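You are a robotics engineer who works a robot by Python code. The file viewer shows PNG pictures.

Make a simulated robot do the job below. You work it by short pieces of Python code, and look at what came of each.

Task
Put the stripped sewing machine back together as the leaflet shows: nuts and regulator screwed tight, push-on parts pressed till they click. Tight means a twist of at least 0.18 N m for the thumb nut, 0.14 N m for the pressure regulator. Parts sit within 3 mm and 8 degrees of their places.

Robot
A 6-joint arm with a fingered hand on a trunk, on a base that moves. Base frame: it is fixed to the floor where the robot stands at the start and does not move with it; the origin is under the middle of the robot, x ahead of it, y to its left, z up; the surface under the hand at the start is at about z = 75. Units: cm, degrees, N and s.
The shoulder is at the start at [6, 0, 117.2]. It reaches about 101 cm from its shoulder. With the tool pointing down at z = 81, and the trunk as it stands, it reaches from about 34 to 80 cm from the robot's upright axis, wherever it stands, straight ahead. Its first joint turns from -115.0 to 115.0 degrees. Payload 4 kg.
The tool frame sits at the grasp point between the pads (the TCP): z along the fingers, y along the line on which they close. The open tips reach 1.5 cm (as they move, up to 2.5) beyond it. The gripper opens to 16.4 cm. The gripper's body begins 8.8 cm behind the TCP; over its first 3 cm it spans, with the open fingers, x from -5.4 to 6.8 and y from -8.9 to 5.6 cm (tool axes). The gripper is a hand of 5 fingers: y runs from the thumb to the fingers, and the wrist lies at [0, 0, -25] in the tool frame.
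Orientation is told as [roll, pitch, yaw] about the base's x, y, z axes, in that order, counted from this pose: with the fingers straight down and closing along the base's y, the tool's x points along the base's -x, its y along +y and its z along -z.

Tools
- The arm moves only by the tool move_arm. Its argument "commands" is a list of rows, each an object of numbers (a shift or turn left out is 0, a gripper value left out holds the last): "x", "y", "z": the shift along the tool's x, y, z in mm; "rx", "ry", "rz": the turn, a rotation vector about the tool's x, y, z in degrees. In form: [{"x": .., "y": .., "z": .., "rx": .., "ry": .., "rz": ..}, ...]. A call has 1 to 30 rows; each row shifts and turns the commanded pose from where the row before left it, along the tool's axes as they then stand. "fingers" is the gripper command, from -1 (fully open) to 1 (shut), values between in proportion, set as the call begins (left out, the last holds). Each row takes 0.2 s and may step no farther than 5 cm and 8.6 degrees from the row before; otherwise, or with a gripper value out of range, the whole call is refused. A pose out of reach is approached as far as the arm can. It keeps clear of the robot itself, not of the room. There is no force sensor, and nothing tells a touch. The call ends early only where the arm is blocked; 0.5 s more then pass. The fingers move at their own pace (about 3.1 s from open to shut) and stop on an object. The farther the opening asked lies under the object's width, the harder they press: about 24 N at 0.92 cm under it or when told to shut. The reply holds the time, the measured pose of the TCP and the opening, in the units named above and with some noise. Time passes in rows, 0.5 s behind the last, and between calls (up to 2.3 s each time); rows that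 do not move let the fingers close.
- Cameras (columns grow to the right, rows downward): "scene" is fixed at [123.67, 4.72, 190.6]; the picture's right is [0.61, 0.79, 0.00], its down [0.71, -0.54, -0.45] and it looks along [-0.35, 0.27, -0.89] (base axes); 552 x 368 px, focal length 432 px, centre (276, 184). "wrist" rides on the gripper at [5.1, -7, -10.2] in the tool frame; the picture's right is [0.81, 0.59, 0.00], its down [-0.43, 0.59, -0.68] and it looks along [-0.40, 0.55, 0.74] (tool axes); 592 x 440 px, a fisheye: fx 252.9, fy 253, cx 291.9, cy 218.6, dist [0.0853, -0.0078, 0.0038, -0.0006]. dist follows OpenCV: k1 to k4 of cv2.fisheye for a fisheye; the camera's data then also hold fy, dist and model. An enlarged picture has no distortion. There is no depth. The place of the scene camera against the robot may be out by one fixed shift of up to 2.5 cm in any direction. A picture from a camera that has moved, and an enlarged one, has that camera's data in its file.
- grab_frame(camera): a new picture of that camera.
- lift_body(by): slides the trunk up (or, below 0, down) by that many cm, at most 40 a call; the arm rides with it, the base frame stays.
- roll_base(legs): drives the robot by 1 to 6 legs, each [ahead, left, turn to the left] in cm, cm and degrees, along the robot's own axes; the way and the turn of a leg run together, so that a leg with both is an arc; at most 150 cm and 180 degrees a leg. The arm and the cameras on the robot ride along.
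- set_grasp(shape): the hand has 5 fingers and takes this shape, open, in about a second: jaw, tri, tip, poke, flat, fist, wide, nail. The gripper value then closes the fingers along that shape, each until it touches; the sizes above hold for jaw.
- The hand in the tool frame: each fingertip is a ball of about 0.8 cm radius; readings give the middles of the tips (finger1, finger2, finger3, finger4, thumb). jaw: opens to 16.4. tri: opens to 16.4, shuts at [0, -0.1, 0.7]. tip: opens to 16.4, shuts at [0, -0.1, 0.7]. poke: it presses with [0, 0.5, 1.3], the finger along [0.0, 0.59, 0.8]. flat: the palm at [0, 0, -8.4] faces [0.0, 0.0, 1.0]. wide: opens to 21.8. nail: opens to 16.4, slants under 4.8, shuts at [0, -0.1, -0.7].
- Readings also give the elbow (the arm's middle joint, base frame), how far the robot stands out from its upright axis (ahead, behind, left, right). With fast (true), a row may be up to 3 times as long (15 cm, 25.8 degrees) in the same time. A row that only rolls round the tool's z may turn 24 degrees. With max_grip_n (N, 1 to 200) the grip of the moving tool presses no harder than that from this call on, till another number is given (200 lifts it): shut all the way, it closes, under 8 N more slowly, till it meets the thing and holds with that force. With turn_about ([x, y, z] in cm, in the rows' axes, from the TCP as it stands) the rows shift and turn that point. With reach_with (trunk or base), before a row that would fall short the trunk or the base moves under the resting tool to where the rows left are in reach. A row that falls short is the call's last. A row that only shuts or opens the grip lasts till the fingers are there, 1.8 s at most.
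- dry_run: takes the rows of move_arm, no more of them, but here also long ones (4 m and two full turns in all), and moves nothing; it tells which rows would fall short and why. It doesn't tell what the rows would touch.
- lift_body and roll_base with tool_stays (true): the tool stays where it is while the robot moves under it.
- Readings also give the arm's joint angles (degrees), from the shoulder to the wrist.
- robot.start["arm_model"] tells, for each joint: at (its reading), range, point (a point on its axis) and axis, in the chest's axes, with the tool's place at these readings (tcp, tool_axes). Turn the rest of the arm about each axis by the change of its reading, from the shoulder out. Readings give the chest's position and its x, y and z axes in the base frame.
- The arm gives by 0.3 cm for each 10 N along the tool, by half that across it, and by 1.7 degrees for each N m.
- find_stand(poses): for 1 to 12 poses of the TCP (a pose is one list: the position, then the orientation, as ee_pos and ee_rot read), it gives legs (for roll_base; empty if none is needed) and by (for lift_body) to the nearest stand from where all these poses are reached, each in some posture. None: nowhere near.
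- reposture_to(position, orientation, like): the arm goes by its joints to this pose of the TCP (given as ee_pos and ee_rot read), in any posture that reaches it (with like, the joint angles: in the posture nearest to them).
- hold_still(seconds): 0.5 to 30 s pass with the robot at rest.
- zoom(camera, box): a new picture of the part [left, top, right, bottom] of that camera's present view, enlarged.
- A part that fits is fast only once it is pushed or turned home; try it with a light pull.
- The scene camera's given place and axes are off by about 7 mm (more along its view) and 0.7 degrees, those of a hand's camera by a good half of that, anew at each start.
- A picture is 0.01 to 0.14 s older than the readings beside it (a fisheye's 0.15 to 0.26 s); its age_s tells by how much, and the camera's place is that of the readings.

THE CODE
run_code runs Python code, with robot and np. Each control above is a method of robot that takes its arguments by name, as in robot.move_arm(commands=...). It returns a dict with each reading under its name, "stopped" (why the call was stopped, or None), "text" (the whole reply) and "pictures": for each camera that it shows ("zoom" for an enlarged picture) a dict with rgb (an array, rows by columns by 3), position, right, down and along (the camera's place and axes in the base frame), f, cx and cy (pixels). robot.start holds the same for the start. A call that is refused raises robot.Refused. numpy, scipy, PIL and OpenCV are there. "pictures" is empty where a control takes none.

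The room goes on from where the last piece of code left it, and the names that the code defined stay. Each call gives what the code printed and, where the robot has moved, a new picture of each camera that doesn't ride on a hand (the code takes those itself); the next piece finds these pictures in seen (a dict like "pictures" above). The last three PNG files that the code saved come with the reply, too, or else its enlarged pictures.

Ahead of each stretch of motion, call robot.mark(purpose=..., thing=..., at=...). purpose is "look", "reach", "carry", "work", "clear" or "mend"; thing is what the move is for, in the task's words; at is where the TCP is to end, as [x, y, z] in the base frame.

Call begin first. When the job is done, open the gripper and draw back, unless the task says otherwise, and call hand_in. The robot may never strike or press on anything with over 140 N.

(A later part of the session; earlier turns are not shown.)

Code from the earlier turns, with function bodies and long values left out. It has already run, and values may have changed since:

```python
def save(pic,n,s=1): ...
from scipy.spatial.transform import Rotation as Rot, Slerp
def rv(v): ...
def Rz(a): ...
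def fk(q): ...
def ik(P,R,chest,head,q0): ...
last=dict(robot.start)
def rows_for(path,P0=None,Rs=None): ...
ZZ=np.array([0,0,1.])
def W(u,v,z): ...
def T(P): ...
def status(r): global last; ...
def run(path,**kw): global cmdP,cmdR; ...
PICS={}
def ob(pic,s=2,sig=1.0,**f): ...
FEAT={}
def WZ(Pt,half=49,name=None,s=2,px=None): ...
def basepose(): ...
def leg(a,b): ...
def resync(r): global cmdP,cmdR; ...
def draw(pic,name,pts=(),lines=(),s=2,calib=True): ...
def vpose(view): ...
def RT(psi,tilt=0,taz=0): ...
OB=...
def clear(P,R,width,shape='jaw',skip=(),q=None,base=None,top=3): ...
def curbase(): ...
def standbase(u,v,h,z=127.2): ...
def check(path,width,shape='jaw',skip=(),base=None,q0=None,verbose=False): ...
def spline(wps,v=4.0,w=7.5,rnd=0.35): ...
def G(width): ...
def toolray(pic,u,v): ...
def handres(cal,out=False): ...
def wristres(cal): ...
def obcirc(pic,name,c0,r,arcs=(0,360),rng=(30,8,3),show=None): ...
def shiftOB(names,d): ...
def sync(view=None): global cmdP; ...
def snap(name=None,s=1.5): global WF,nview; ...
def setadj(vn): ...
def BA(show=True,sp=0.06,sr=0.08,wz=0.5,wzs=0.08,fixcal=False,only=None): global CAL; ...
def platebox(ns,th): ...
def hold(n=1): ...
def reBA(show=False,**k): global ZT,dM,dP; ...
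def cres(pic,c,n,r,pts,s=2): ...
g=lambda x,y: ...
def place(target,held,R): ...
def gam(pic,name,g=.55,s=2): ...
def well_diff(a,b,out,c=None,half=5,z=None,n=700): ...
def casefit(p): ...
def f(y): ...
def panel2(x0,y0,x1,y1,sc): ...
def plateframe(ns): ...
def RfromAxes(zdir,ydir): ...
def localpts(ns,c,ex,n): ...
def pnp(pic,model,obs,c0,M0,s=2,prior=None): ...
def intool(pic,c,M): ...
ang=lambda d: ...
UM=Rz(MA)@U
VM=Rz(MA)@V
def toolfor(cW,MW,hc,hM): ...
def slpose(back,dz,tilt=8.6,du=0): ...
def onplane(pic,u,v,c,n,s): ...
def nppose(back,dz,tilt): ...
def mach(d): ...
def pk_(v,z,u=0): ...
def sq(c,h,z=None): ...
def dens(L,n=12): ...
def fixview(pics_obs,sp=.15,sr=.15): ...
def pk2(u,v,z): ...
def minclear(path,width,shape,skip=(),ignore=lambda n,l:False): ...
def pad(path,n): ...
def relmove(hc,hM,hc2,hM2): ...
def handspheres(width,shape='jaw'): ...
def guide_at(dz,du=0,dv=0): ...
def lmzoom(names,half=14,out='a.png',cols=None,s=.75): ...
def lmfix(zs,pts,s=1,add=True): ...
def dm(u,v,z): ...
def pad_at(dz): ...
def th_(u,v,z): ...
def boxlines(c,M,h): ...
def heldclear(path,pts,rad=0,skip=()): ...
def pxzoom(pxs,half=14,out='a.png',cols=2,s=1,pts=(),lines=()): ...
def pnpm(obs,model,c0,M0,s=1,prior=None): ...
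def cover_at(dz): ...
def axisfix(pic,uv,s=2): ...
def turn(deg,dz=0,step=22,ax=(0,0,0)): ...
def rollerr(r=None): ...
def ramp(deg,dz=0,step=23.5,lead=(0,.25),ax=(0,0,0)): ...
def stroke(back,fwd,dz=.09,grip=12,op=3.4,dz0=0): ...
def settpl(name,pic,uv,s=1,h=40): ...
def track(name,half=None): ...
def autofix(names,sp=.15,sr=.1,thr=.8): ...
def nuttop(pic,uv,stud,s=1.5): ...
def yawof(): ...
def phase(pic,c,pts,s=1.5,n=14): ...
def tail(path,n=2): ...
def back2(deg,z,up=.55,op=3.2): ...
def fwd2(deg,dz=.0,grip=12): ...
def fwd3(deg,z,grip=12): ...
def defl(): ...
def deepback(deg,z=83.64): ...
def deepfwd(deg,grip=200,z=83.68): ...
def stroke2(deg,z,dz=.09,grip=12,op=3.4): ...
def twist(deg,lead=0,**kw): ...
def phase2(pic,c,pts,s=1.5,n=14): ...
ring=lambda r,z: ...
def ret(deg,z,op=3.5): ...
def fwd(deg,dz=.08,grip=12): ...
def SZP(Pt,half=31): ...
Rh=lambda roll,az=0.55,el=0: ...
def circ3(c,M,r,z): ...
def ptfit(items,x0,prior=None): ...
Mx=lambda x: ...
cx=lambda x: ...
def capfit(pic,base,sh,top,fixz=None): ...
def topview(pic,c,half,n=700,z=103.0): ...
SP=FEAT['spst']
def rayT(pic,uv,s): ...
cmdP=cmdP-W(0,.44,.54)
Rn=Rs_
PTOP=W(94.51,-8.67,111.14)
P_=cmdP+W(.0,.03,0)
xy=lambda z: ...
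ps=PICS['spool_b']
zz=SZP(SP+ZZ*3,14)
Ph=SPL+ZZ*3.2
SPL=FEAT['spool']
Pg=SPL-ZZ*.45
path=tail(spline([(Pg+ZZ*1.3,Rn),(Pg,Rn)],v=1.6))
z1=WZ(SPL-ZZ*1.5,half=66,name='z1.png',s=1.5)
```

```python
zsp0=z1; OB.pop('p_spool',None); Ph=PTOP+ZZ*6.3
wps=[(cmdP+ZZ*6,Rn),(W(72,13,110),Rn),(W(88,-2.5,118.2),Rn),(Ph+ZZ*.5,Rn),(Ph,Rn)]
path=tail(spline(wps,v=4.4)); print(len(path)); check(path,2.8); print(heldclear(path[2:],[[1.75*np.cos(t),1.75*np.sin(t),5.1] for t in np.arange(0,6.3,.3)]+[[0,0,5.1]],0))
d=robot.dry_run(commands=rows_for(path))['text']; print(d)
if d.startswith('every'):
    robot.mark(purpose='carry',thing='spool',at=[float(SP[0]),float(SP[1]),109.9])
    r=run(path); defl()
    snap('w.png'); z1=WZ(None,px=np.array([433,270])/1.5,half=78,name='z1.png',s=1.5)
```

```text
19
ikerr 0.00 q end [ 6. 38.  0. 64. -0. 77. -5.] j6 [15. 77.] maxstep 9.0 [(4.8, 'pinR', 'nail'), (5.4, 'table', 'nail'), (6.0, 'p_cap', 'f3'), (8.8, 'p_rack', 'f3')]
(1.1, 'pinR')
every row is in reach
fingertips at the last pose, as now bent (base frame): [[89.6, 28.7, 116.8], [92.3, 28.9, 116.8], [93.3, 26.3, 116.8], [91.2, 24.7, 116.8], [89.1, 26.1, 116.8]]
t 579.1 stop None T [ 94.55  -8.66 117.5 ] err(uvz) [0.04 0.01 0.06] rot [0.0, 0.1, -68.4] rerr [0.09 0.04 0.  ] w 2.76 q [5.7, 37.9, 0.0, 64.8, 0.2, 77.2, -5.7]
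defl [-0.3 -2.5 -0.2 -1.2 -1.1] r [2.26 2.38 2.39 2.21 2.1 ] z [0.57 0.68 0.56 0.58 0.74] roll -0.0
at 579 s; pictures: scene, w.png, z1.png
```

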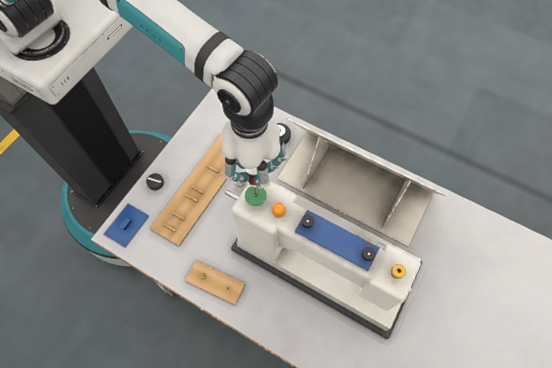

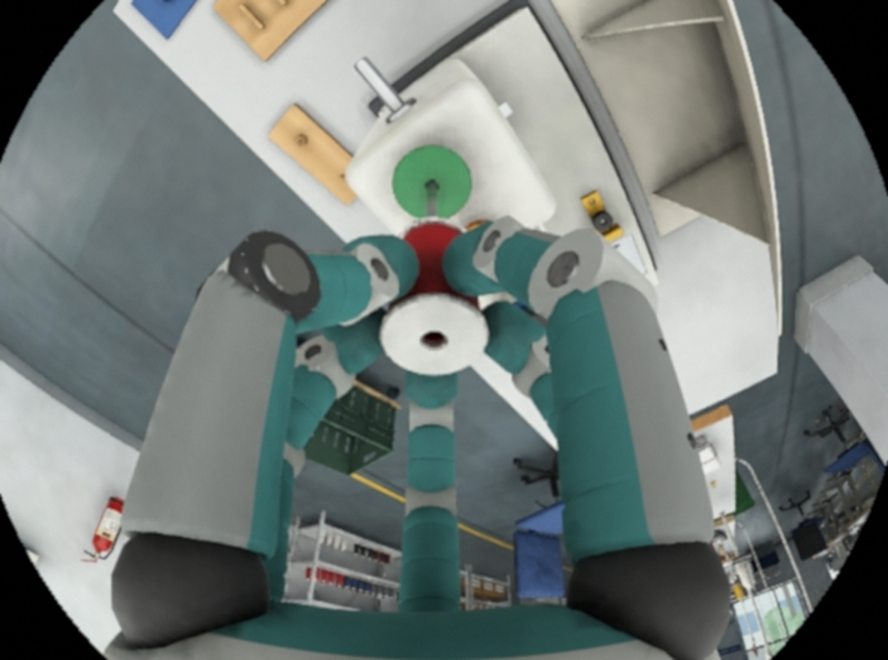

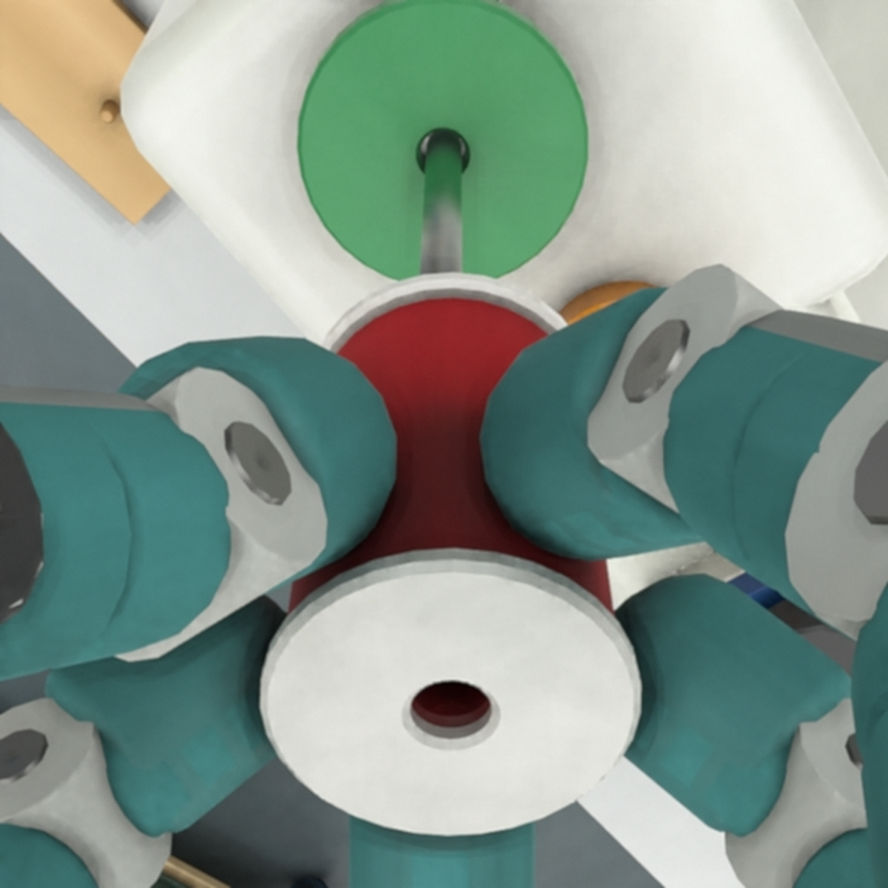

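```python
FEAT['feltT']=np.array([SP[0],SP[1],104.82])
fixview([(z1,{'feltT':(443.5*2/1.5,155*2/1.5)})])
PICS['shaft_d']=WZ(None,px=np.array([384,88])/1.5,half=28,name='z3.png',s=1)
def spoolfit(pic,hole,fl,body,foot,zp):
    Pv,Rv=vpose(pic['view']); Mx=lambda x: Rv@rv(np.array([x[3],x[4],0])); cx=lambda x: Pv+Rv@x[:3]
    it=[(pic,1.5,hole,lambda x: circ3(cx(x),Mx(x),.443,0)),(pic,1.5,fl,lambda x: circ3(cx(x),Mx(x),1.725,.05)),(pic,1.5,body,lambda x: circ3(cx(x),Mx(x),1.59,5.25)),(pic,1.5,foot,lambda x: circ3(cx(x),Mx(x),1.75,5.4))]
    x=ptfit(it,[0,0,zp,0,0],prior=lambda x:[(x[2]-zp)/.05]); b=x[:3]+5.45*rv(np.array([x[3],x[4],0]))[:,2]; print(x,'bottom',b); return x,b,[i[3](x) for i in it]
x0,b0,_=spoolfit(zsp0,[(408,582),(467,625),(527,582),(430,613),(505,614)],[(234,565),(250,620),(300,682),(400,723),(470,730),(560,714),(660,652),(699,560)],[(340,135),(400,90),(470,76),(530,85),(585,120)],[(318,127),(380,68),(470,45),(545,62),(608,110)],-.37)
x1,b1,ls=spoolfit(z1,[(402,714),(451,749),(501,714),(420,739),(483,740)],[(259,700),(272,748),(315,797),(390,829),(450,835),(530,822),(605,778),(641,700)],[(338,353),(390,310),(450,297),(500,307),(545,336)],[(324,345),(375,291),(450,272),(520,290),(567,326)],-.46)
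Pv,Rv=vpose(WF['view']); print('pin top in tool',Rv.T@(np.array([SP[0],SP[1],111.14])-Pv),'tilt of hand',np.degrees(np.arccos(-Rv[2,2])))
P0,R0_=vpose(zsp0['view']); print('on the table the axis was',R0_.T@-ZZ)
draw(z1,'z1.png',lines=ls+[circ3(FEAT['feltT'],np.eye(3),2.36,0),circ3(FEAT['feltT'],np.eye(3),.3,3.9)],s=1.5)
```

```text
fix [-0.1   0.14 -0.06] [0.04 0.06 0.01] res mm [0.05]
rms px 2.17 sd [0.01 0.02 0.01 0.14 0.12]
[ 0.02  0.14 -0.46 -1.08 -1.09] bottom [-0.08  0.24  4.99]
rms px 2.03 sd [0.01 0.02 0.02 0.17 0.14]
[ 0.08  0.14 -0.59 -1.07 -1.34] bottom [-0.05  0.24  4.86]
pin top in tool [-0.11  0.04  6.28] tilt of hand 0.12653558811227492
on the table the axis was [-0. -0.  1.]
at 579 s; pictures: z3.png, z1.png
```

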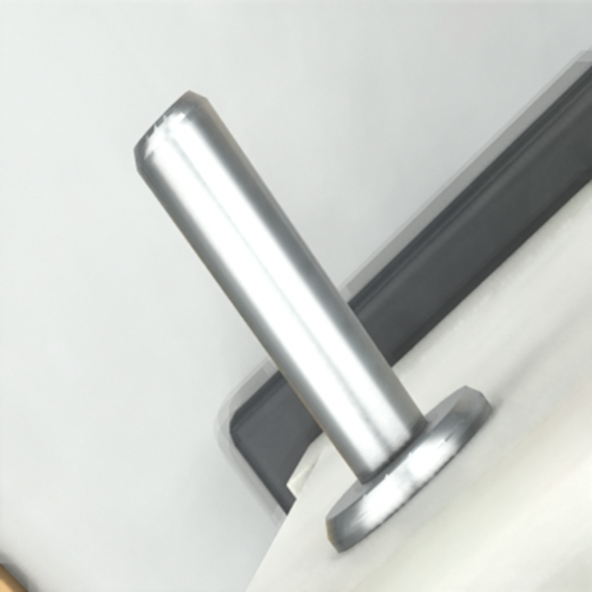

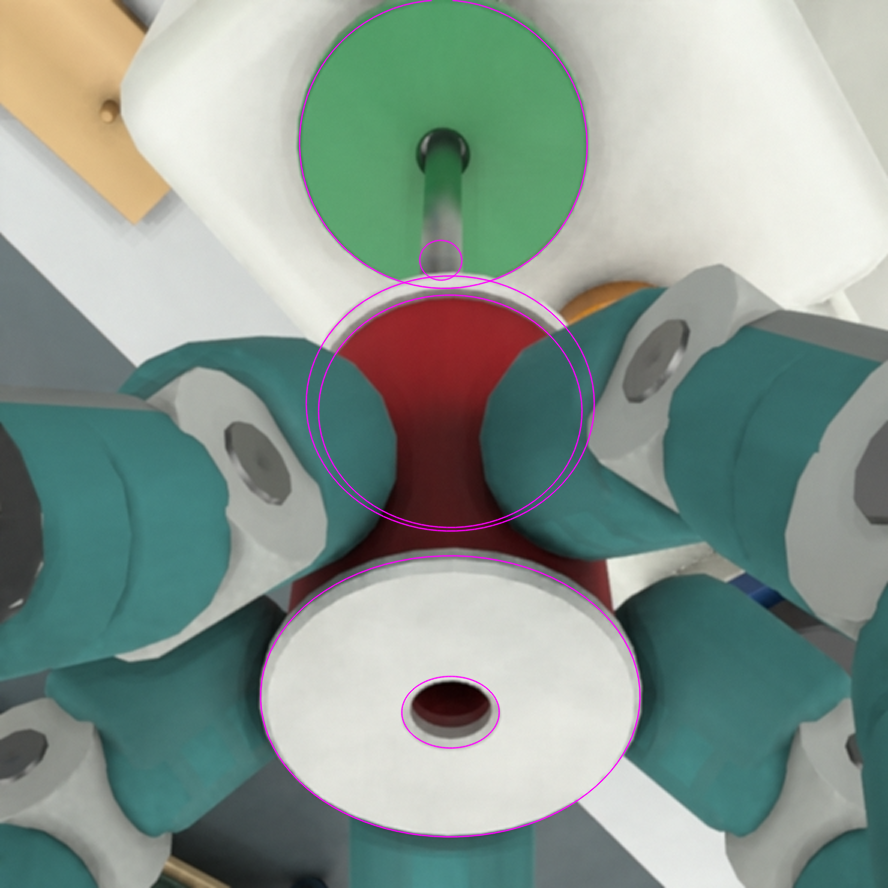

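```python
ob(PICS['shaft_d'],s=1,shE=(162,118)); sync()
hb=np.array([-.02,.2,4.95]); Pg=np.array([SP[0],SP[1],111.14-1.0])-Rn@hb
path=spline([(Pg+ZZ*1.7,Rn),(Pg,Rn)],v=.55)
r=run(path); defl()
snap(); z1=WZ(None,px=np.array([433,270])/1.5,half=78,name='z1.png',s=1.5)
```

```text
sync [-0.05  0.12 -0.02]
t 580.6 stop None T [ 94.36  -8.72 115.16] err(uvz) [ 0.06 -0.1   0.07] rot [0.0, 0.1, -68.4] rerr [0.09 0.04 0.  ] w 2.76 q [5.8, 38.4, 0.0, 67.5, 0.2, 74.0, -5.8]
defl [-0.3 -2.5 -1.5 -1.2 -1.1] r [2.26 2.38 2.37 2.21 2.1 ] z [0.57 0.68 0.62 0.58 0.74] roll -0.0
at 581 s; pictures: scene, z1.png
```

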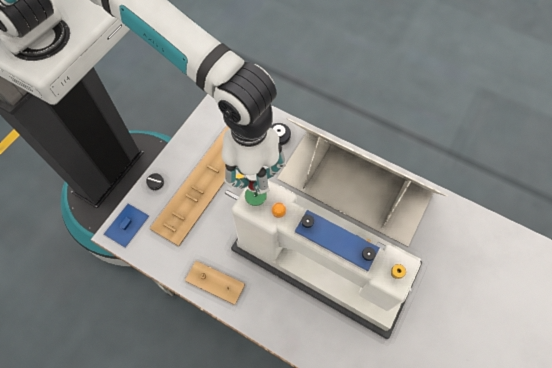

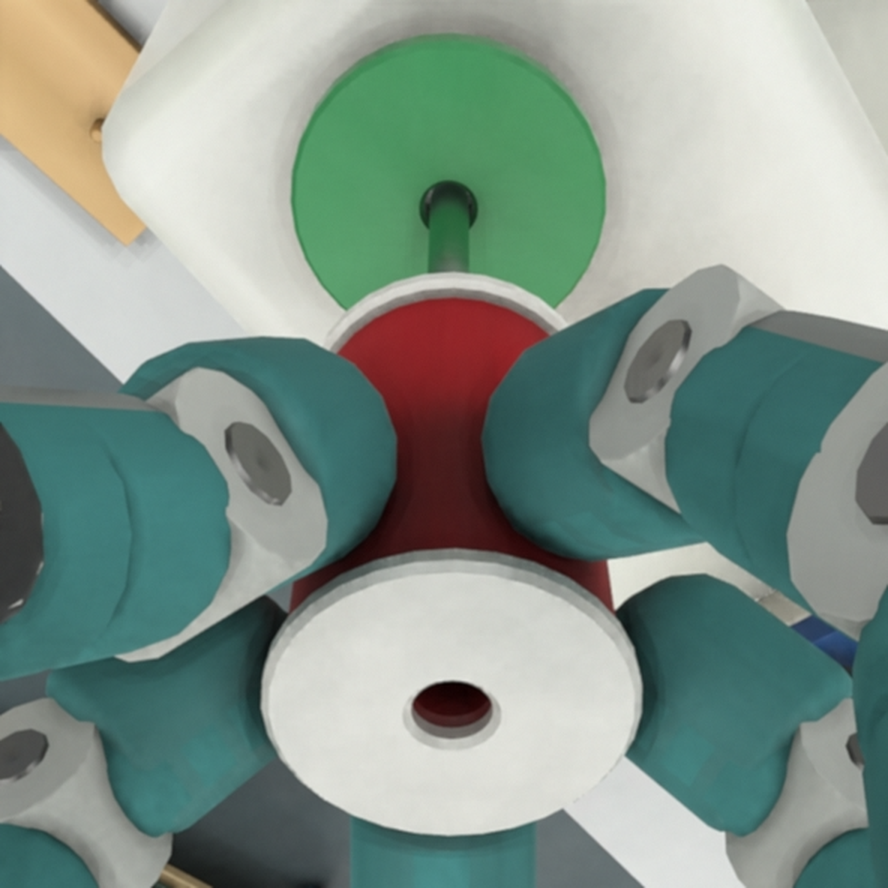

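```python
P_=cmdP.copy(); xy=lambda z: np.array([P_[0],P_[1],z])
r=run([(xy(z),Rn) for z in (114.5,113.5,112.4,111.3,110.4,109.85,109.55,109.4)]); defl()
snap(); z1=WZ(None,px=np.array([433,290])/1.5,half=78,name='z1.png',s=1.5)
```

```text
t 582.7 stop None T [ 94.47  -8.55 109.85] err(uvz) [0.17 0.08 0.45] rot [0.3, 0.0, -68.4] rerr [ 0.11 -0.28  0.  ] w 2.75 q [5.8, 40.9, 0.0, 71.2, 0.2, 67.7, -5.7]
defl [ 1.8 -2.5 -2.2 -2.5  0.6] r [2.22 2.38 2.32 2.02 2.06] z [0.56 0.68 0.63 0.64 0.74] roll -0.0
at 583 s; pictures: scene, z1.png
```

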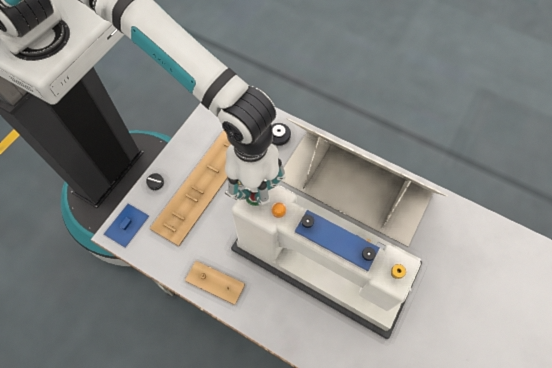

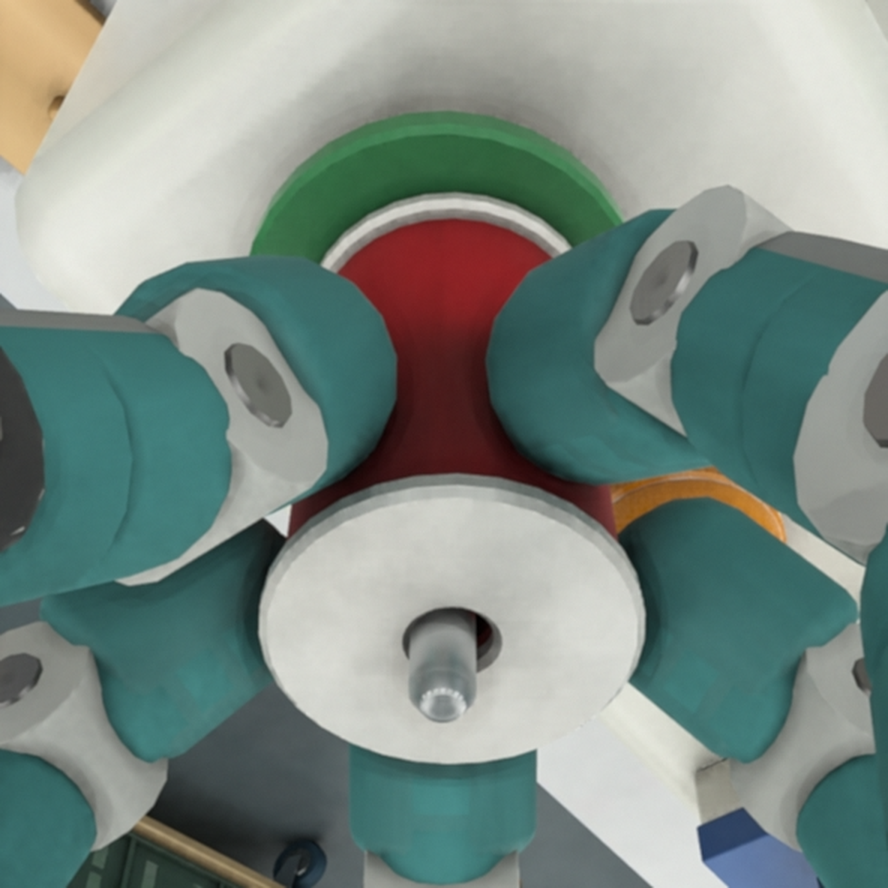

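```python
robot.mark(purpose='work',thing='spool',at=[float(x) for x in xy(109.8)])
r=run([(xy(z),Rn) for z in (109.15,108.95,108.9)])
robot.mark(purpose='clear',thing='spool',at=[float(x) for x in xy(114)])
r=run([(xy(z),Rn) for z in (109.4,109.7,109.8,110.3,111.6,113.2,114,114.05)],fingers=G(5.4))
OB['spool']=('cyl',np.array([SP[0],SP[1],107.55]),np.eye(3),2.75,1.75)
snap('w.png'); z1=WZ(np.array([SP[0],SP[1],108]),half=60,name='z1.png',s=1)
zsh=SZP(W(88,-8.7,97.1),10); save(zsh,'s.png',1.5)
```

```text
t 583.7 stop None T [ 94.35  -8.62 109.66] err(uvz) [0.05 0.   0.76] rot [0.4, 0.1, -68.4] rerr [ 0.24 -0.34 -0.  ] w 2.86 q [5.7, 41.0, 0.0, 71.2, 0.2, 67.4, -5.7]
t 585.7 stop None T [ 94.46  -8.71 114.16] err(uvz) [ 0.15 -0.09  0.11] rot [0.2, 0.2, -68.4] rerr [ 0.26 -0.11 -0.  ] w 5.45 q [5.8, 38.7, 0.0, 68.4, 0.2, 72.7, -5.8]
at 586 s; pictures: scene, w.png, z1.png, s.png
```

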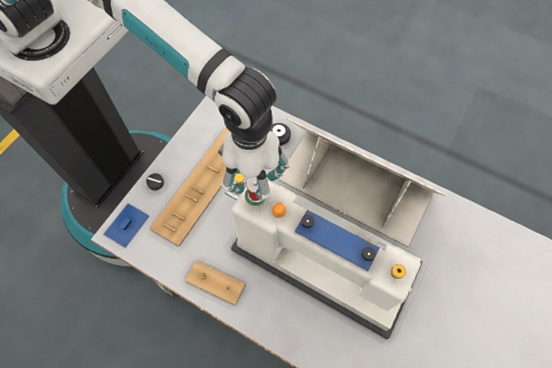

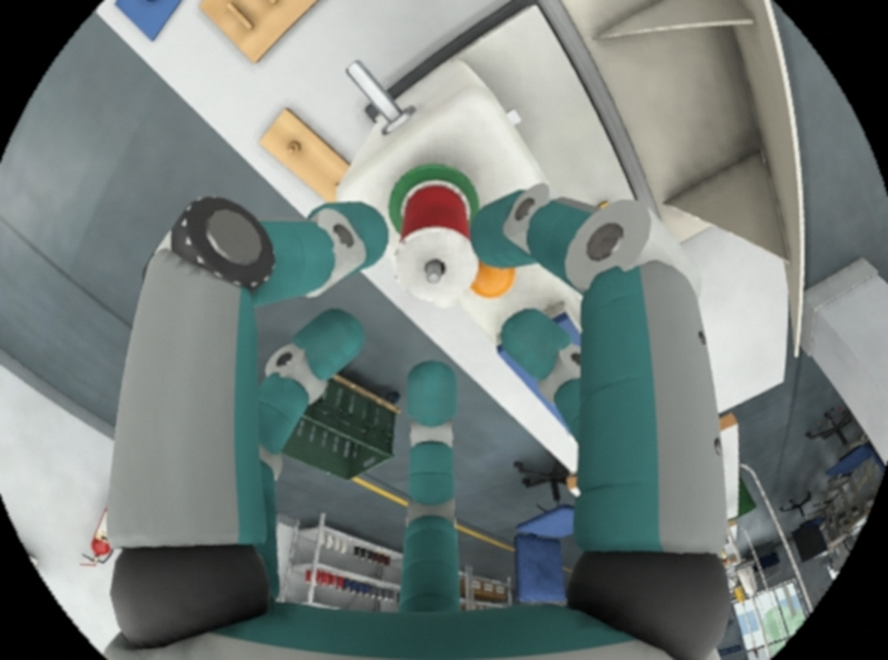

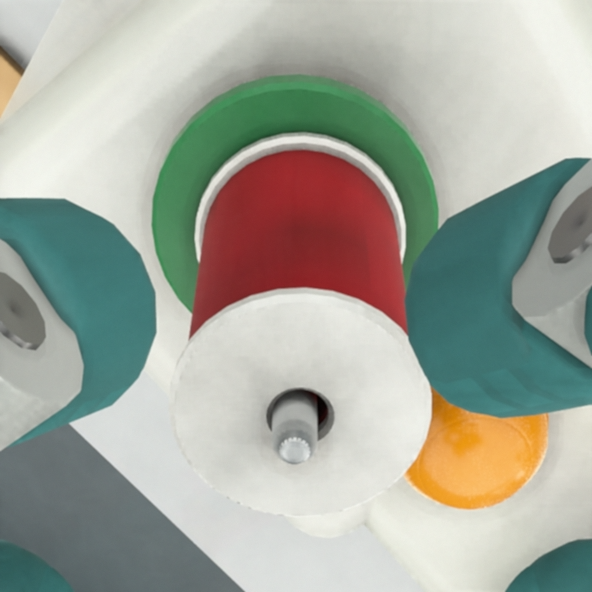

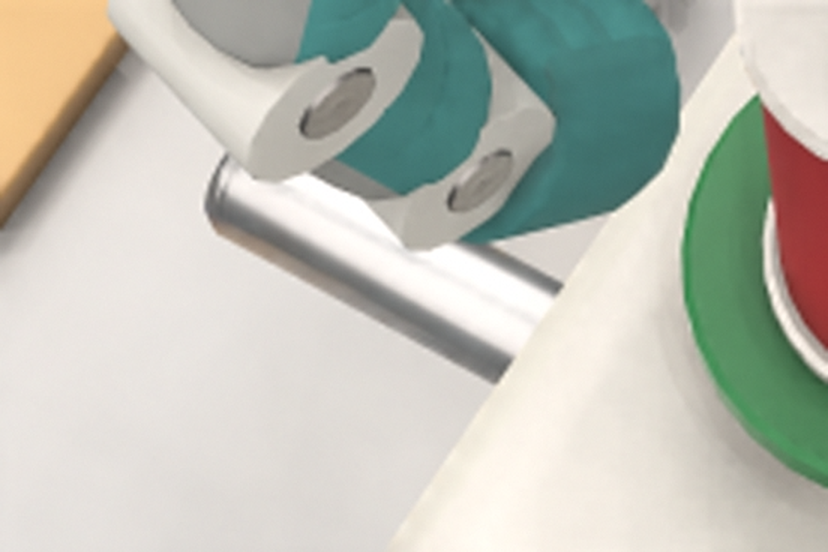

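```python
a=nuttop(z1,(300,415),SP,s=1); b=nuttop(z1,(294,448),SP,s=1); print(a,b,'protrusion',b[2]-a[2])
WH=FEAT['wheel']; print(T(WH),OB['p_wheel'][3:],OB['p_hub'][3:])
for ps in range(-36,37,12):
    print(ps,'rim',clear(W(81.93,23.36,76.95),RT(ps+72),9.2,'jaw',('p_wheel','p_hub'),top=2),'hub',clear(W(81.93,23.36,78.6),RT(ps+72),5.4,'jaw',('p_wheel','p_hub'),top=2))
tg={'wheel':(W(81.9,23.4,77),None),'wheelH':(W(81.9,23.4,90),None),'bcap':(W(67.8,23.5,77),None),'sh76':(W(76,-8.75,97.15),1),'sh82':(W(82,-8.75,97.15),1),'sh89':(W(89,-8.75,97.15),1)}
for bu,bv in ((14,-2),(10,-2),(6,0),(8,6)):
  print(bu,bv)
  for n,(P,h) in tg.items():
    row=[]
    for zc in (92,98,104,110,116):
        b=standbase(bu,bv,0,zc); R=Rh(0) if h else RT(0)
        q,e=ik(P,R,b[0],b[1],np.array([0,50,0,100,0,-50,0.]) if h else np.array([0,60,0,60,0,60,0.])); row.append('%s%3d/%3d/%4d'%('X' if e>.05 else ' ',q[1],q[3],q[5]))
    print('%7s'%n,' | '.join(row))
```

```text
[0.03 0.04 6.83] [-0.02 -0.02  7.57] protrusion 0.7381860661670459
[81.93 23.36 78.22] (0.990000000000002, 3.75) (1.6400000000000006, 2.0)
-36 rim [(0.3, 'leaf', 'f3'), (0.3, 'table', 'nail')] hub [(0.3, 'leaf', 'f3'), (1.9, 'table', 'nail')]
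-24 rim [(-0.4, 'leaf', 'f3'), (0.3, 'table', 'nail')] hub [(0.1, 'leaf', 'f3'), (1.9, 'table', 'nail')]
-12 rim [(-0.0, 'leaf', 'f3'), (0.3, 'table', 'nail')] hub [(0.7, 'leaf', 'f3'), (1.9, 'table', 'nail')]
0 rim [(0.3, 'table', 'nail'), (0.8, 'leaf', 'f3')] hub [(1.7, 'leaf', 'f3'), (1.9, 'table', 'nail')]
12 rim [(0.3, 'table', 'nail'), (1.7, 'leaf', 'palm')] hub [(1.7, 'leaf', 'f4'), (1.9, 'table', 'nail')]
24 rim [(0.3, 'table', 'nail'), (1.1, 'leaf', 'f4')] hub [(1.0, 'leaf', 'f4'), (1.9, 'table', 'nail')]
36 rim [(0.3, 'leaf', 'f4'), (0.3, 'table', 'nail')] hub [(0.3, 'leaf', 'f4'), (1.9, 'table', 'nail')]
14 -2
  wheel   46/ 65/  67 |   50/ 67/  61 |   55/ 68/  56 |   61/ 66/  52 |   67/ 63/  48
 wheelH X 40/ 57/  80 |   43/ 61/  75 |   45/ 65/  68 |   49/ 67/  62 |   54/ 68/  57
   bcap   26/ 98/  54 |   31/100/  48 |   37/100/  41 |   44/ 99/  35 |   52/ 96/  30
   sh76    1/142/ -54 |   11/142/ -64 |   22/141/ -74 | X 33/138/ -80 | X 41/135/ -80
   sh82    9/132/ -52 |   17/132/ -61 |   27/131/ -69 |   37/129/ -76 | X 46/125/ -80
   sh89   17/119/ -48 |   25/120/ -56 |   33/119/ -63 |   42/116/ -69 |   51/113/ -74
10 -2
  wheel   54/ 51/  73 |   57/ 54/  67 |   62/ 54/  62 |   68/ 53/  58 |   75/ 48/  56
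 wheelH X 45/ 49/  80 | X 51/ 47/  80 |   53/ 51/  74 |   57/ 54/  68 |   61/ 54/  63
   bcap   31/ 90/  57 |   36/ 92/  51 |   41/ 92/  45 |   48/ 91/  39 |   55/ 88/  35
   sh76    6/135/ -52 |   15/136/ -62 |   25/135/ -71 |   36/132/ -79 | X 44/128/ -80
   sh82   14/125/ -50 |   22/125/ -58 |   30/124/ -65 |   40/122/ -72 |   49/118/ -78
   sh89   22/112/ -45 |   29/112/ -52 |   37/111/ -59 |   45/109/ -65 |   53/105/ -69
6 0
  wheel   63/ 35/  80 |   66/ 38/  74 |   70/ 39/  70 |   76/ 36/  66 |   85/ 29/  65
 wheelH X 49/ 42/  80 | X 55/ 40/  80 | X 62/ 36/  80 |   65/ 38/  75 |   69/ 39/  70
   bcap   35/ 84/  60 |   40/ 85/  54 |   45/ 86/  48 |   51/ 84/  43 |   58/ 82/  39
   sh76   12/128/ -51 |   20/128/ -59 |   29/127/ -67 |   39/125/ -74 |   48/120/ -80
   sh82   19/117/ -47 |   26/117/ -55 |   34/116/ -62 |   43/114/ -68 |   52/110/ -73
   sh89   28/103/ -42 |   34/104/ -49 |   41/103/ -55 |   49/100/ -60 |   57/ 97/ -64
8 6
  wheel   52/ 54/  72 |   56/ 56/  66 |   61/ 57/  61 |   67/ 55/  57 |   73/ 51/  54
 wheelH X 44/ 50/  80 |   50/ 48/  80 |   52/ 53/  73 |   55/ 56/  67 |   60/ 57/  62
   bcap   29/ 93/  56 |   34/ 95/  50 |   40/ 95/  44 |   47/ 94/  38 |   54/ 91/  33
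   sh76   11/128/ -53 |   20/128/ -61 |   29/127/ -68 |   38/125/ -75 |   48/121/ -80
   sh82   19/118/ -50 |   26/118/ -57 |   34/117/ -63 |   42/115/ -69 |   51/111/ -74
   sh89   27/104/ -45 |   33/105/ -51 |   40/104/ -56 |   48/102/ -61 |   56/ 98/ -66
at 586 s; pictures: none, as the robot has not moved
```

```python
for ps in (-72,-66,-60,-54):
    for u_ in (81.93,80,78.5,77):
        for wd in (9.0,):
            pth=[(W(u_,23.36,z),RT(ps)) for z in np.arange(100,80.9,-1)]
            print(ps,u_,wd,minclear(pth,wd,'jaw'),minclear([(W(81.93,23.36,z),RT(ps)) for z in np.arange(82,76.9,-.5)],wd,'jaw',skip=('p_wheel','p_hub','table')))
lo=OB['leaf']; print([T(lo[1]+lo[2]@(lo[3]*np.array(s_))) for s_ in ((-1,1,0),(-1,-1,0))])
zz=SZP(W(87,22,84),26); draw(zz,'s.png',lines=[[lo[1]+lo[2]@(lo[3]*np.array(s_)) for s_ in ((-1,1,0),(-1,-1,0),(1,-1,0),(1,1,0),(-1,1,0))],circ3(W(81.93,23.36,76.7),np.eye(3),3.75,0)],s=2)
```

```text
-72 81.93 9.0 (0.8, 'leaf', 'f2') (0.9, 'leaf', 'f1')
-72 80 9.0 (2.0, 'p_hub', 'tip1') (0.9, 'leaf', 'f1')
-72 78.5 9.0 (1.6, 'p_hub', 'tip1') (0.9, 'leaf', 'f1')
-72 77 9.0 (1.6, 'p_hub', 'tip1') (0.9, 'leaf', 'f1')
-66 81.93 9.0 (0.4, 'leaf', 'f2') (1.1, 'leaf', 'f2')
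-66 80 9.0 (2.0, 'p_hub', 'tip2') (1.1, 'leaf', 'f2')
-66 78.5 9.0 (1.5, 'p_hub', 'tip2') (1.1, 'leaf', 'f2')
-66 77 9.0 (1.3, 'p_hub', 'nail') (1.1, 'leaf', 'f2')
-60 81.93 9.0 (0.0, 'leaf', 'f2') (0.6, 'leaf', 'f2')
-60 80 9.0 (1.9, 'p_hub', 'tip2') (0.6, 'leaf', 'f2')
-60 78.5 9.0 (1.3, 'p_hub', 'nail') (0.6, 'leaf', 'f2')
-60 77 9.0 (1.1, 'p_hub', 'nail') (0.6, 'leaf', 'f2')
-54 81.93 9.0 (-0.2, 'leaf', 'f2') (0.1, 'leaf', 'f2')
-54 80 9.0 (1.7, 'leaf', 'f2') (0.1, 'leaf', 'f2')
-54 78.5 9.0 (1.2, 'p_hub', 'nail') (0.1, 'leaf', 'f2')
-54 77 9.0 (1.0, 'p_hub', 'nail') (0.1, 'leaf', 'f2')
[array([ 89.28,  13.85, 101.  ]), array([89.08, 29.19, 74.89])]
at 586 s; pictures: s.png
```

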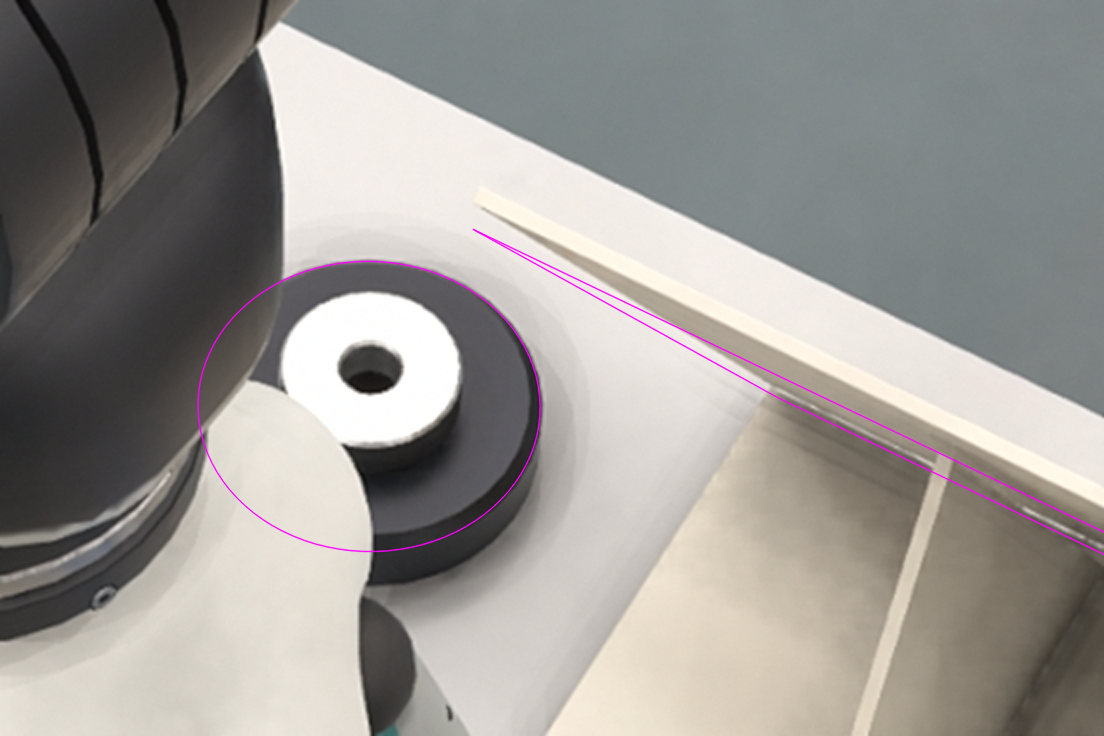

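```python
robot.mark(purpose='reach',thing='handwheel',at=[float(x) for x in W(81.93,23.36,76.95)])
ch=T(np.array(last['chest position'])); b0=basepose()
r=robot.roll_base(legs=[leg((ch[0],ch[1],b0[2]),(10.3,-2.2,0))]); resync(r); status(r); print(T(np.array(last['chest position'])))
Rn=RT(-66); Ph=W(79.7,23.36,100.2)
path=spline([(W(79.2,10,109),RT(-38)),(Ph,Rn)],v=4.6); print(len(path)); check(path,8.8)
d=robot.dry_run(commands=rows_for(path))['text']; print(d)
if d.startswith('every'):
    r=run(path,fingers=G(8.8))
    r=robot.lift_body(by=-18); cmdP=cmdP-ZZ*18; status(r)
    snap('w.png'); z1=WZ(WH-ZZ*.8,half=80); draw(z1,'z1.png',pts=['wheel'],s=1.5)
    zsh=SZP(W(88,-8.7,97.1),10); save(zsh,'s.png',1.5)
```

```text
t 587.4 stop None T [ 81.02  -8.74 114.07] err(uvz) [0. 0. 0.] rot [0.2, 0.1, -68.7] rerr [0. 0. 0.] w 5.45 q [5.8, 38.7, 0.0, 68.4, 0.2, 72.7, -5.7]
[ 10.31  -2.23 122.37]
10
ikerr 0.00 q end [-22.  54.   0.  63.  -0.  63.  88.] j6 [63. 72.] maxstep 11.0 [(4.7, 'leaf', 'f2'), (7.6, 'spool', 'f3'), (8.6, 'pinR', 'f3'), (10.0, 'felt', 'nail')]
every row is in reach
fingertips at the last pose, as now bent (base frame): [[67.0, 54.2, 99.7], [68.9, 50.6, 99.6], [66.0, 47.6, 99.7], [62.5, 49.5, 99.6], [62.9, 53.5, 99.7]]
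t 589.9 stop None T [ 79.61  23.54 100.17] err(uvz) [-0.09  0.18 -0.03] rot [0.1, 0.1, -134.2] rerr [ 0.   -0.14  0.2 ] w 8.81 q [-22.1, 52.8, 0.0, 64.5, 0.0, 62.5, 87.8]
t 592.5 stop None T [79.63 23.4  82.27] err(uvz) [-0.07  0.04  0.07] rot [0.0, 0.2, -134.1] rerr [ 0.14 -0.14  0.3 ] w 8.81 q [-22.0, 52.9, 0.0, 64.4, 0.0, 62.5, 87.6]
at 593 s; pictures: scene, w.png, z1.png, s.png
```

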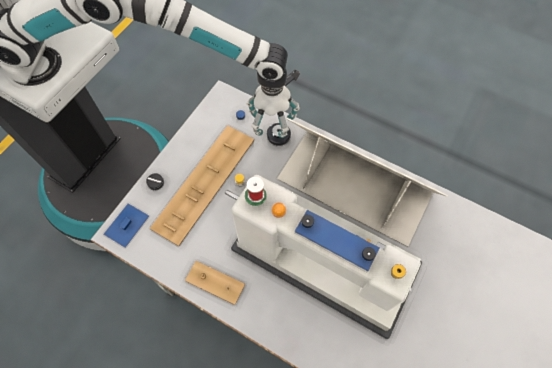

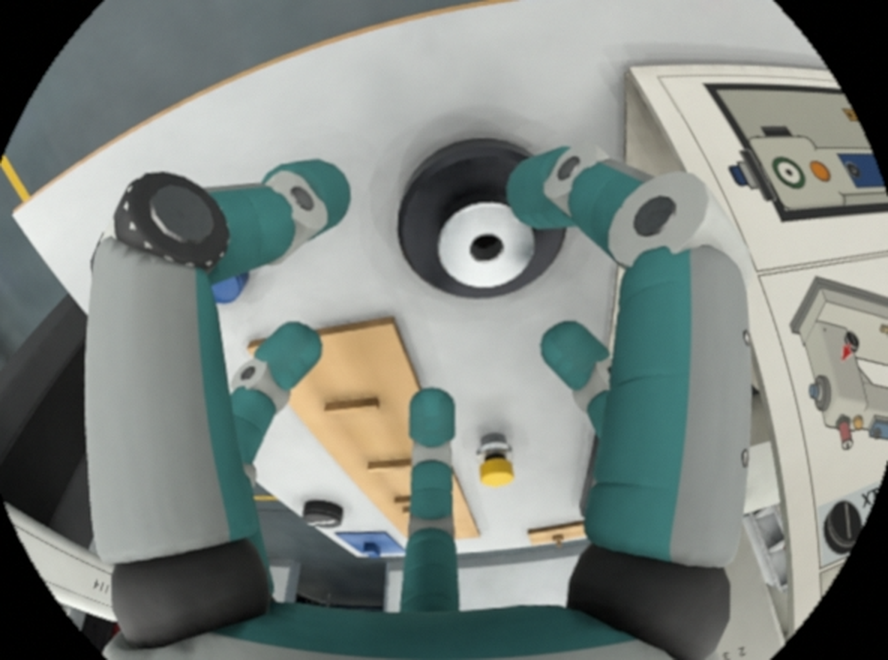

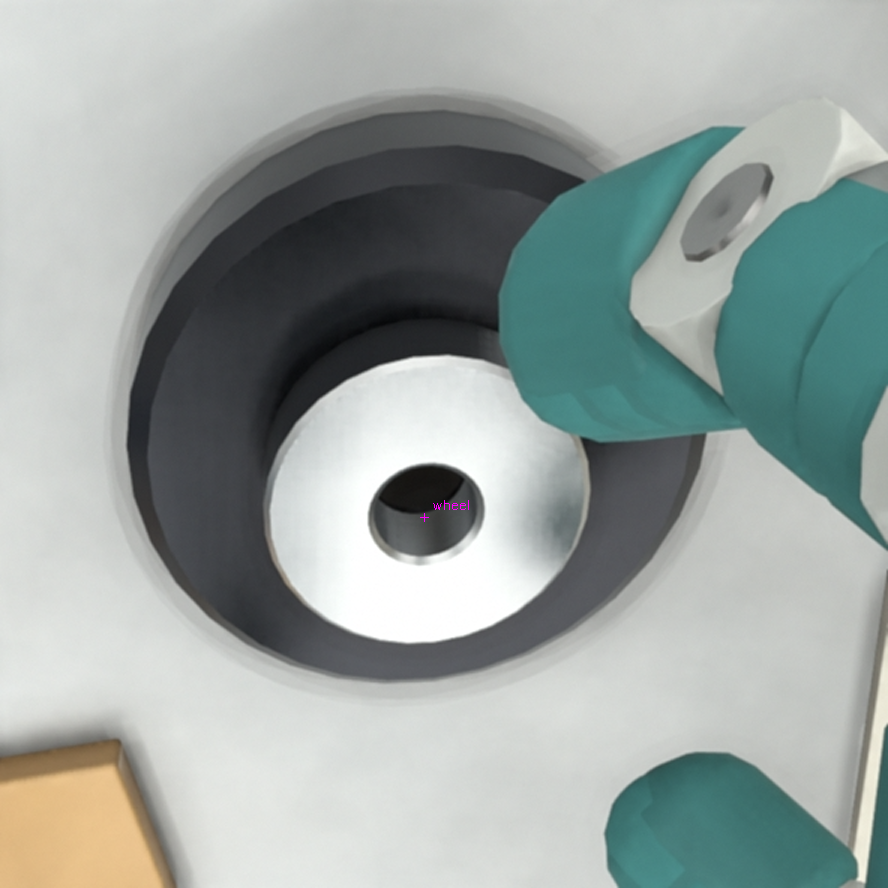

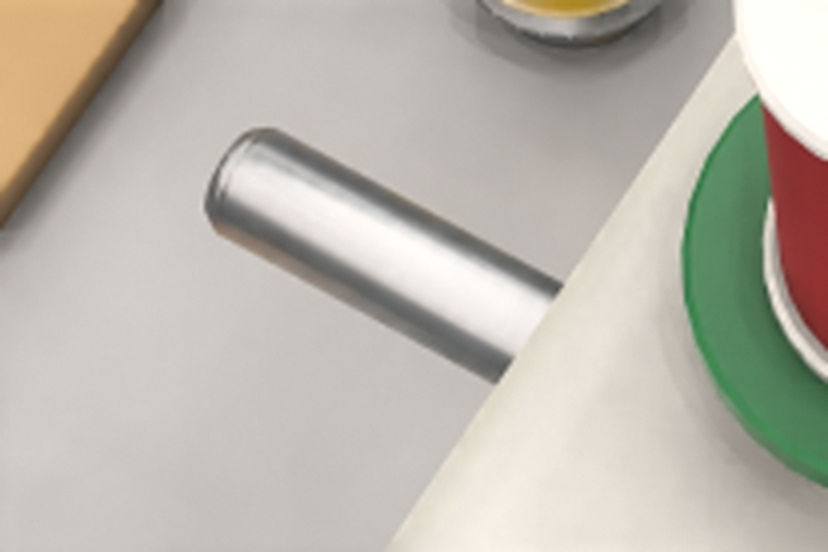

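```python
ob(z1,s=1.5,wheel=(426,514)); ob(zsh,s=1.5,shE=(229,170))
PICS['ten_d']=WZ(None,px=np.array([495,460])/1.5,half=22,name='z2.png',s=1)
BA(show=['wheel','shE'],wz=.95,wzs=.08); WH=FEAT['wheel']
def ringfit(pic,c,pts,s=1.5,r0=2,z0=76.5):
    x=ptfit([(pic,s,pts,lambda x: circ3(np.array([c[0],c[1],x[1]]),np.eye(3),x[0],0))],[r0,z0]); print('  R,z',x); return x
ringfit(z1,WH,[(264,510),(285,430),(350,374),(430,355),(590,485),(570,560),(500,622),(410,644),(320,618),(275,560)],z0=78.2)
ringfit(z1,WH,[(368,520),(484,508),(430,463),(422,565)],r0=.7,z0=78.2)
ringfit(z1,WH,[(128,450),(140,360),(185,270),(270,193),(350,160),(420,146),(480,146),(560,170),(700,460),(160,555)],r0=3.75)
ringfit(z1,WH,[(148,455),(160,380),(205,295),(290,222),(360,195),(440,183),(520,190)],r0=3.4)
ringfit(z1,WH,[(150,300),(200,215),(280,148),(370,115),(450,111),(530,128),(595,165)],r0=3.75,z0=75)
sb=PICS['shaft_b']; E=FEAT['shE']
for nm,uv in dict(collarL=(503,792),collarR=(718,585),faceL=(527,836),faceR=(763,620),baseL=(559,730),baseR=(660,635),eL=(170,262),eR=(285,143)).items(): print(nm,mach(onplane(sb,*uv,E,ZZ,1.5)-E))
```

```text
cost 135.0 cal [ 0.03  0.39  0.94  0.06  0.    0.03  0.4   1.28 -0.26 -0.1  -0.74 -0.4 ] sd wt [0.02 0.02 0.06] last view [-0.01 -0.02  0.01 -0.01  0.   -0.  ]
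shE [85.99 -8.83 97.62] w151:0.0 w152:0.1 w158:0.1 w164:0.0 s:0.1
wheel [81.94 23.37 78.21] w0:0.5 w0:0.6 w1:0.2 w6:0.0 w75:0.8 w168:0.0
rms px 1.79 sd [0.   0.01]
  R,z [ 2.   78.13]
rms px 0.18 sd [0.01 0.02]
  R,z [ 0.71 78.24]
rms px 0.96 sd [0.   0.02]
  R,z [ 3.75 76.7 ]
rms px 1.17 sd [0.01 0.03]
  R,z [ 3.47 77.03]
rms px 0.85 sd [0.01 0.06]
  R,z [ 3.77 75.34]
collarL [ 4.48 -1.37  0.  ]
collarR [4.33 1.28 0.  ]
faceL [ 4.89 -1.47  0.  ]
faceR [4.76 1.41 0.  ]
baseL [ 4.39 -0.6   0.  ]
baseR [4.34 0.63 0.  ]
eL [ 0.21 -0.63  0.  ]
eR [0.25 0.62 0.  ]
at 593 s; pictures: z2.png
```

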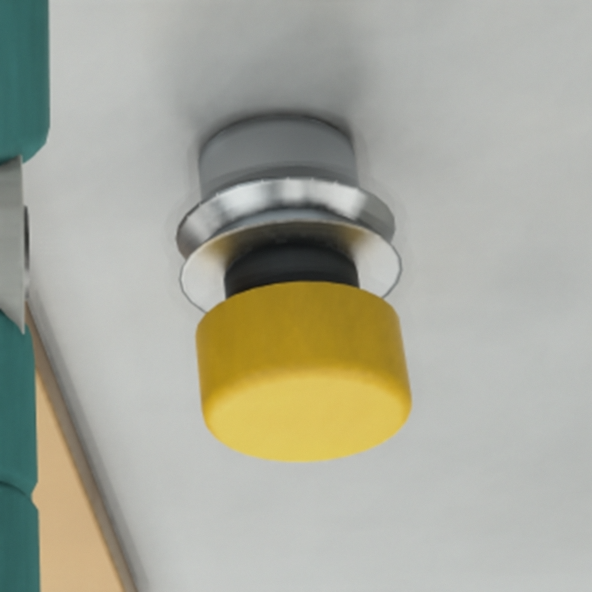

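```python
sync(); OB['shaft']=('cyl',FEAT['shE']+UM*2.4,OB['shaft'][2],2.4,.6)
Pg=np.array([WH[0],WH[1],76.95])
path=tail(spline([(Pg+ZZ*3.3,Rn),(Pg,Rn)],v=1.7)); check(path,8.8,skip=('table',))
r=run(path)
r=run(hold(),fingers=1,max_grip_n=16); defl()
snap('w.png'); z1=WZ(WH-ZZ*.8,half=95,name='z1.png',s=1.5)
```

```text
sync [-0.08 -0.05  0.11]
ikerr 0.00 q end [-22.  62.   0.  56.  -0.  62.  87.] j6 [62. 64.] maxstep 4.0 [(0.6, 'p_wheel', 'tip4'), (1.4, 'leaf', 'f1'), (2.4, 'p_hub', 'tip4'), (3.9, 'p_rack', 'f3')]
t 594.3 stop None T [81.82 23.41 76.97] err(uvz) [-0.11  0.04  0.02] rot [0.0, 0.1, -134.1] rerr [ 0.07 -0.07  0.3 ] w 8.81 q [-21.4, 61.4, 0.0, 56.9, 0.0, 61.4, 87.0]
t 595.6 stop None T [81.82 23.43 76.95] err(uvz) [-0.12  0.06  0.  ] rot [0.0, 0.1, -134.1] rerr [ 0.07 -0.07  0.3 ] w 6.99 q [-21.4, 61.4, 0.0, 56.9, 0.0, 61.4, 87.0]
defl [-0.9 -0.6 -0.8  0.3  0.3] r [4.3  4.38 4.28 4.27 4.21] z [0.72 0.6  0.6  0.56 0.68] roll -0.3
at 596 s; pictures: scene, w.png, z1.png
```

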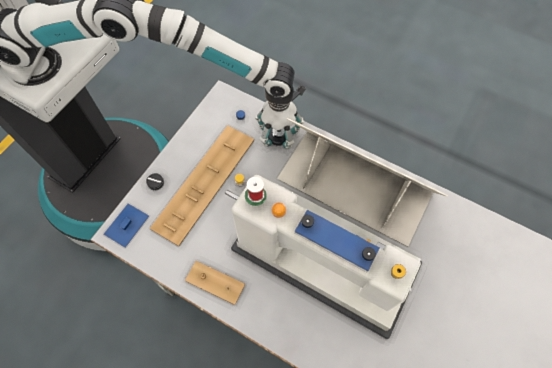

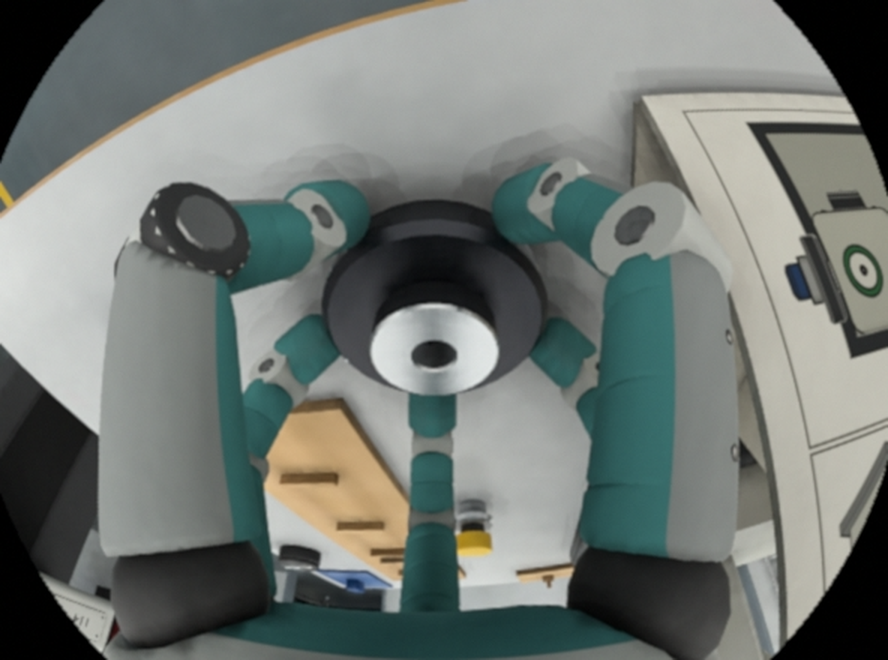

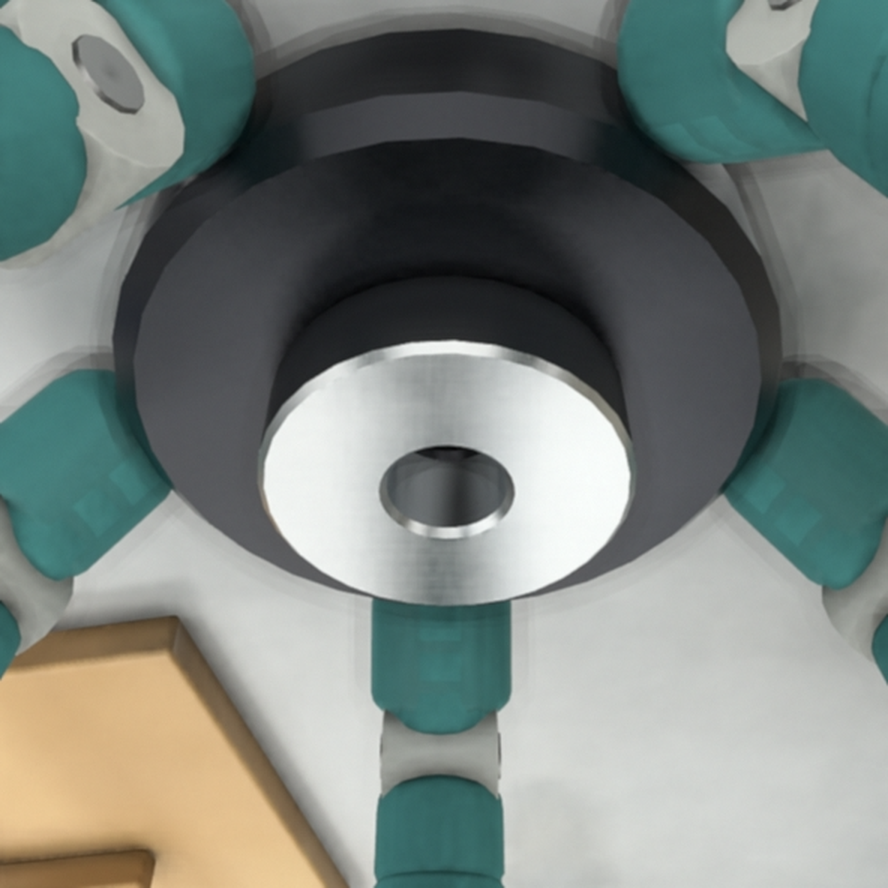

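```python
zw0=z1; OB.pop('p_wheel',None); OB.pop('p_hub',None); E=FEAT['shE']
Rf=rv(-VM*90)@Rn; print(Rf[:,2]@UM)
def jpose(q,base=None):
    ch,hd=base or curbase(); p,R=fk(q)[:2]; return ch+Rz(hd)@p, Rz(hd)@R
def jpath(qa,qb,Pa,Ra,Pb,Rb,n,base=None):
    """joint-space way from a to b, with the model's end errors blended out"""
    ea=(Pa-jpose(qa,base)[0],Ra@jpose(qa,base)[1].T); eb=(Pb-jpose(qb,base)[0],Rb@jpose(qb,base)[1].T); out=[]
    for t in np.linspace(0,1,n+1)[1:]:
        P,R=jpose(qa+(qb-qa)*t,base); w=Rot.from_matrix(ea[1]).as_rotvec()*(1-t)+Rot.from_matrix(eb[1]).as_rotvec()*t
        out.append((P+ea[0]*(1-t)+eb[0]*t,Rot.from_rotvec(w).as_matrix()@R))
    return out
Pa=W(77.5,21.5,85); qa,e=ik(Pa,Rn,*curbase(),np.array(last['joint angles'])); Pb=E-UM*11.3
qb,e2=ik(Pb,Rf,*curbase(),np.array([5,25,0,135,0,-70,70.])); print(np.round(qa),e,np.round(qb),e2)
jp=jpath(qa,qb,Pa,Rn,Pb,Rf,8)
for P,R in jp: print(T(P),T(R[:,2]))
```

```text
1.0
[-21.  47.   0.  72.  -0.  62.  87.] 2.8696651473475146e-14 [ 11.  24.   0. 138. -13. -73.  70.] 2.489627061959838e-10
[81.24 17.21 83.34] [ 0.19  0.04 -0.98]
[84.04 12.7  82.75] [ 0.38  0.06 -0.92]
[85.72  8.18 83.2 ] [ 0.55  0.07 -0.83]
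[86.15  3.85 84.61] [ 0.71  0.07 -0.7 ]
[85.27 -0.14 86.89] [ 0.83  0.06 -0.55]
[83.05 -3.65 89.9 ] [ 0.92  0.05 -0.38]
[79.51 -6.6  93.53] [ 0.98  0.03 -0.2 ]
[74.69 -8.94 97.62] [1.   0.01 0.  ]
at 596 s; pictures: none, as the robot has not moved
```

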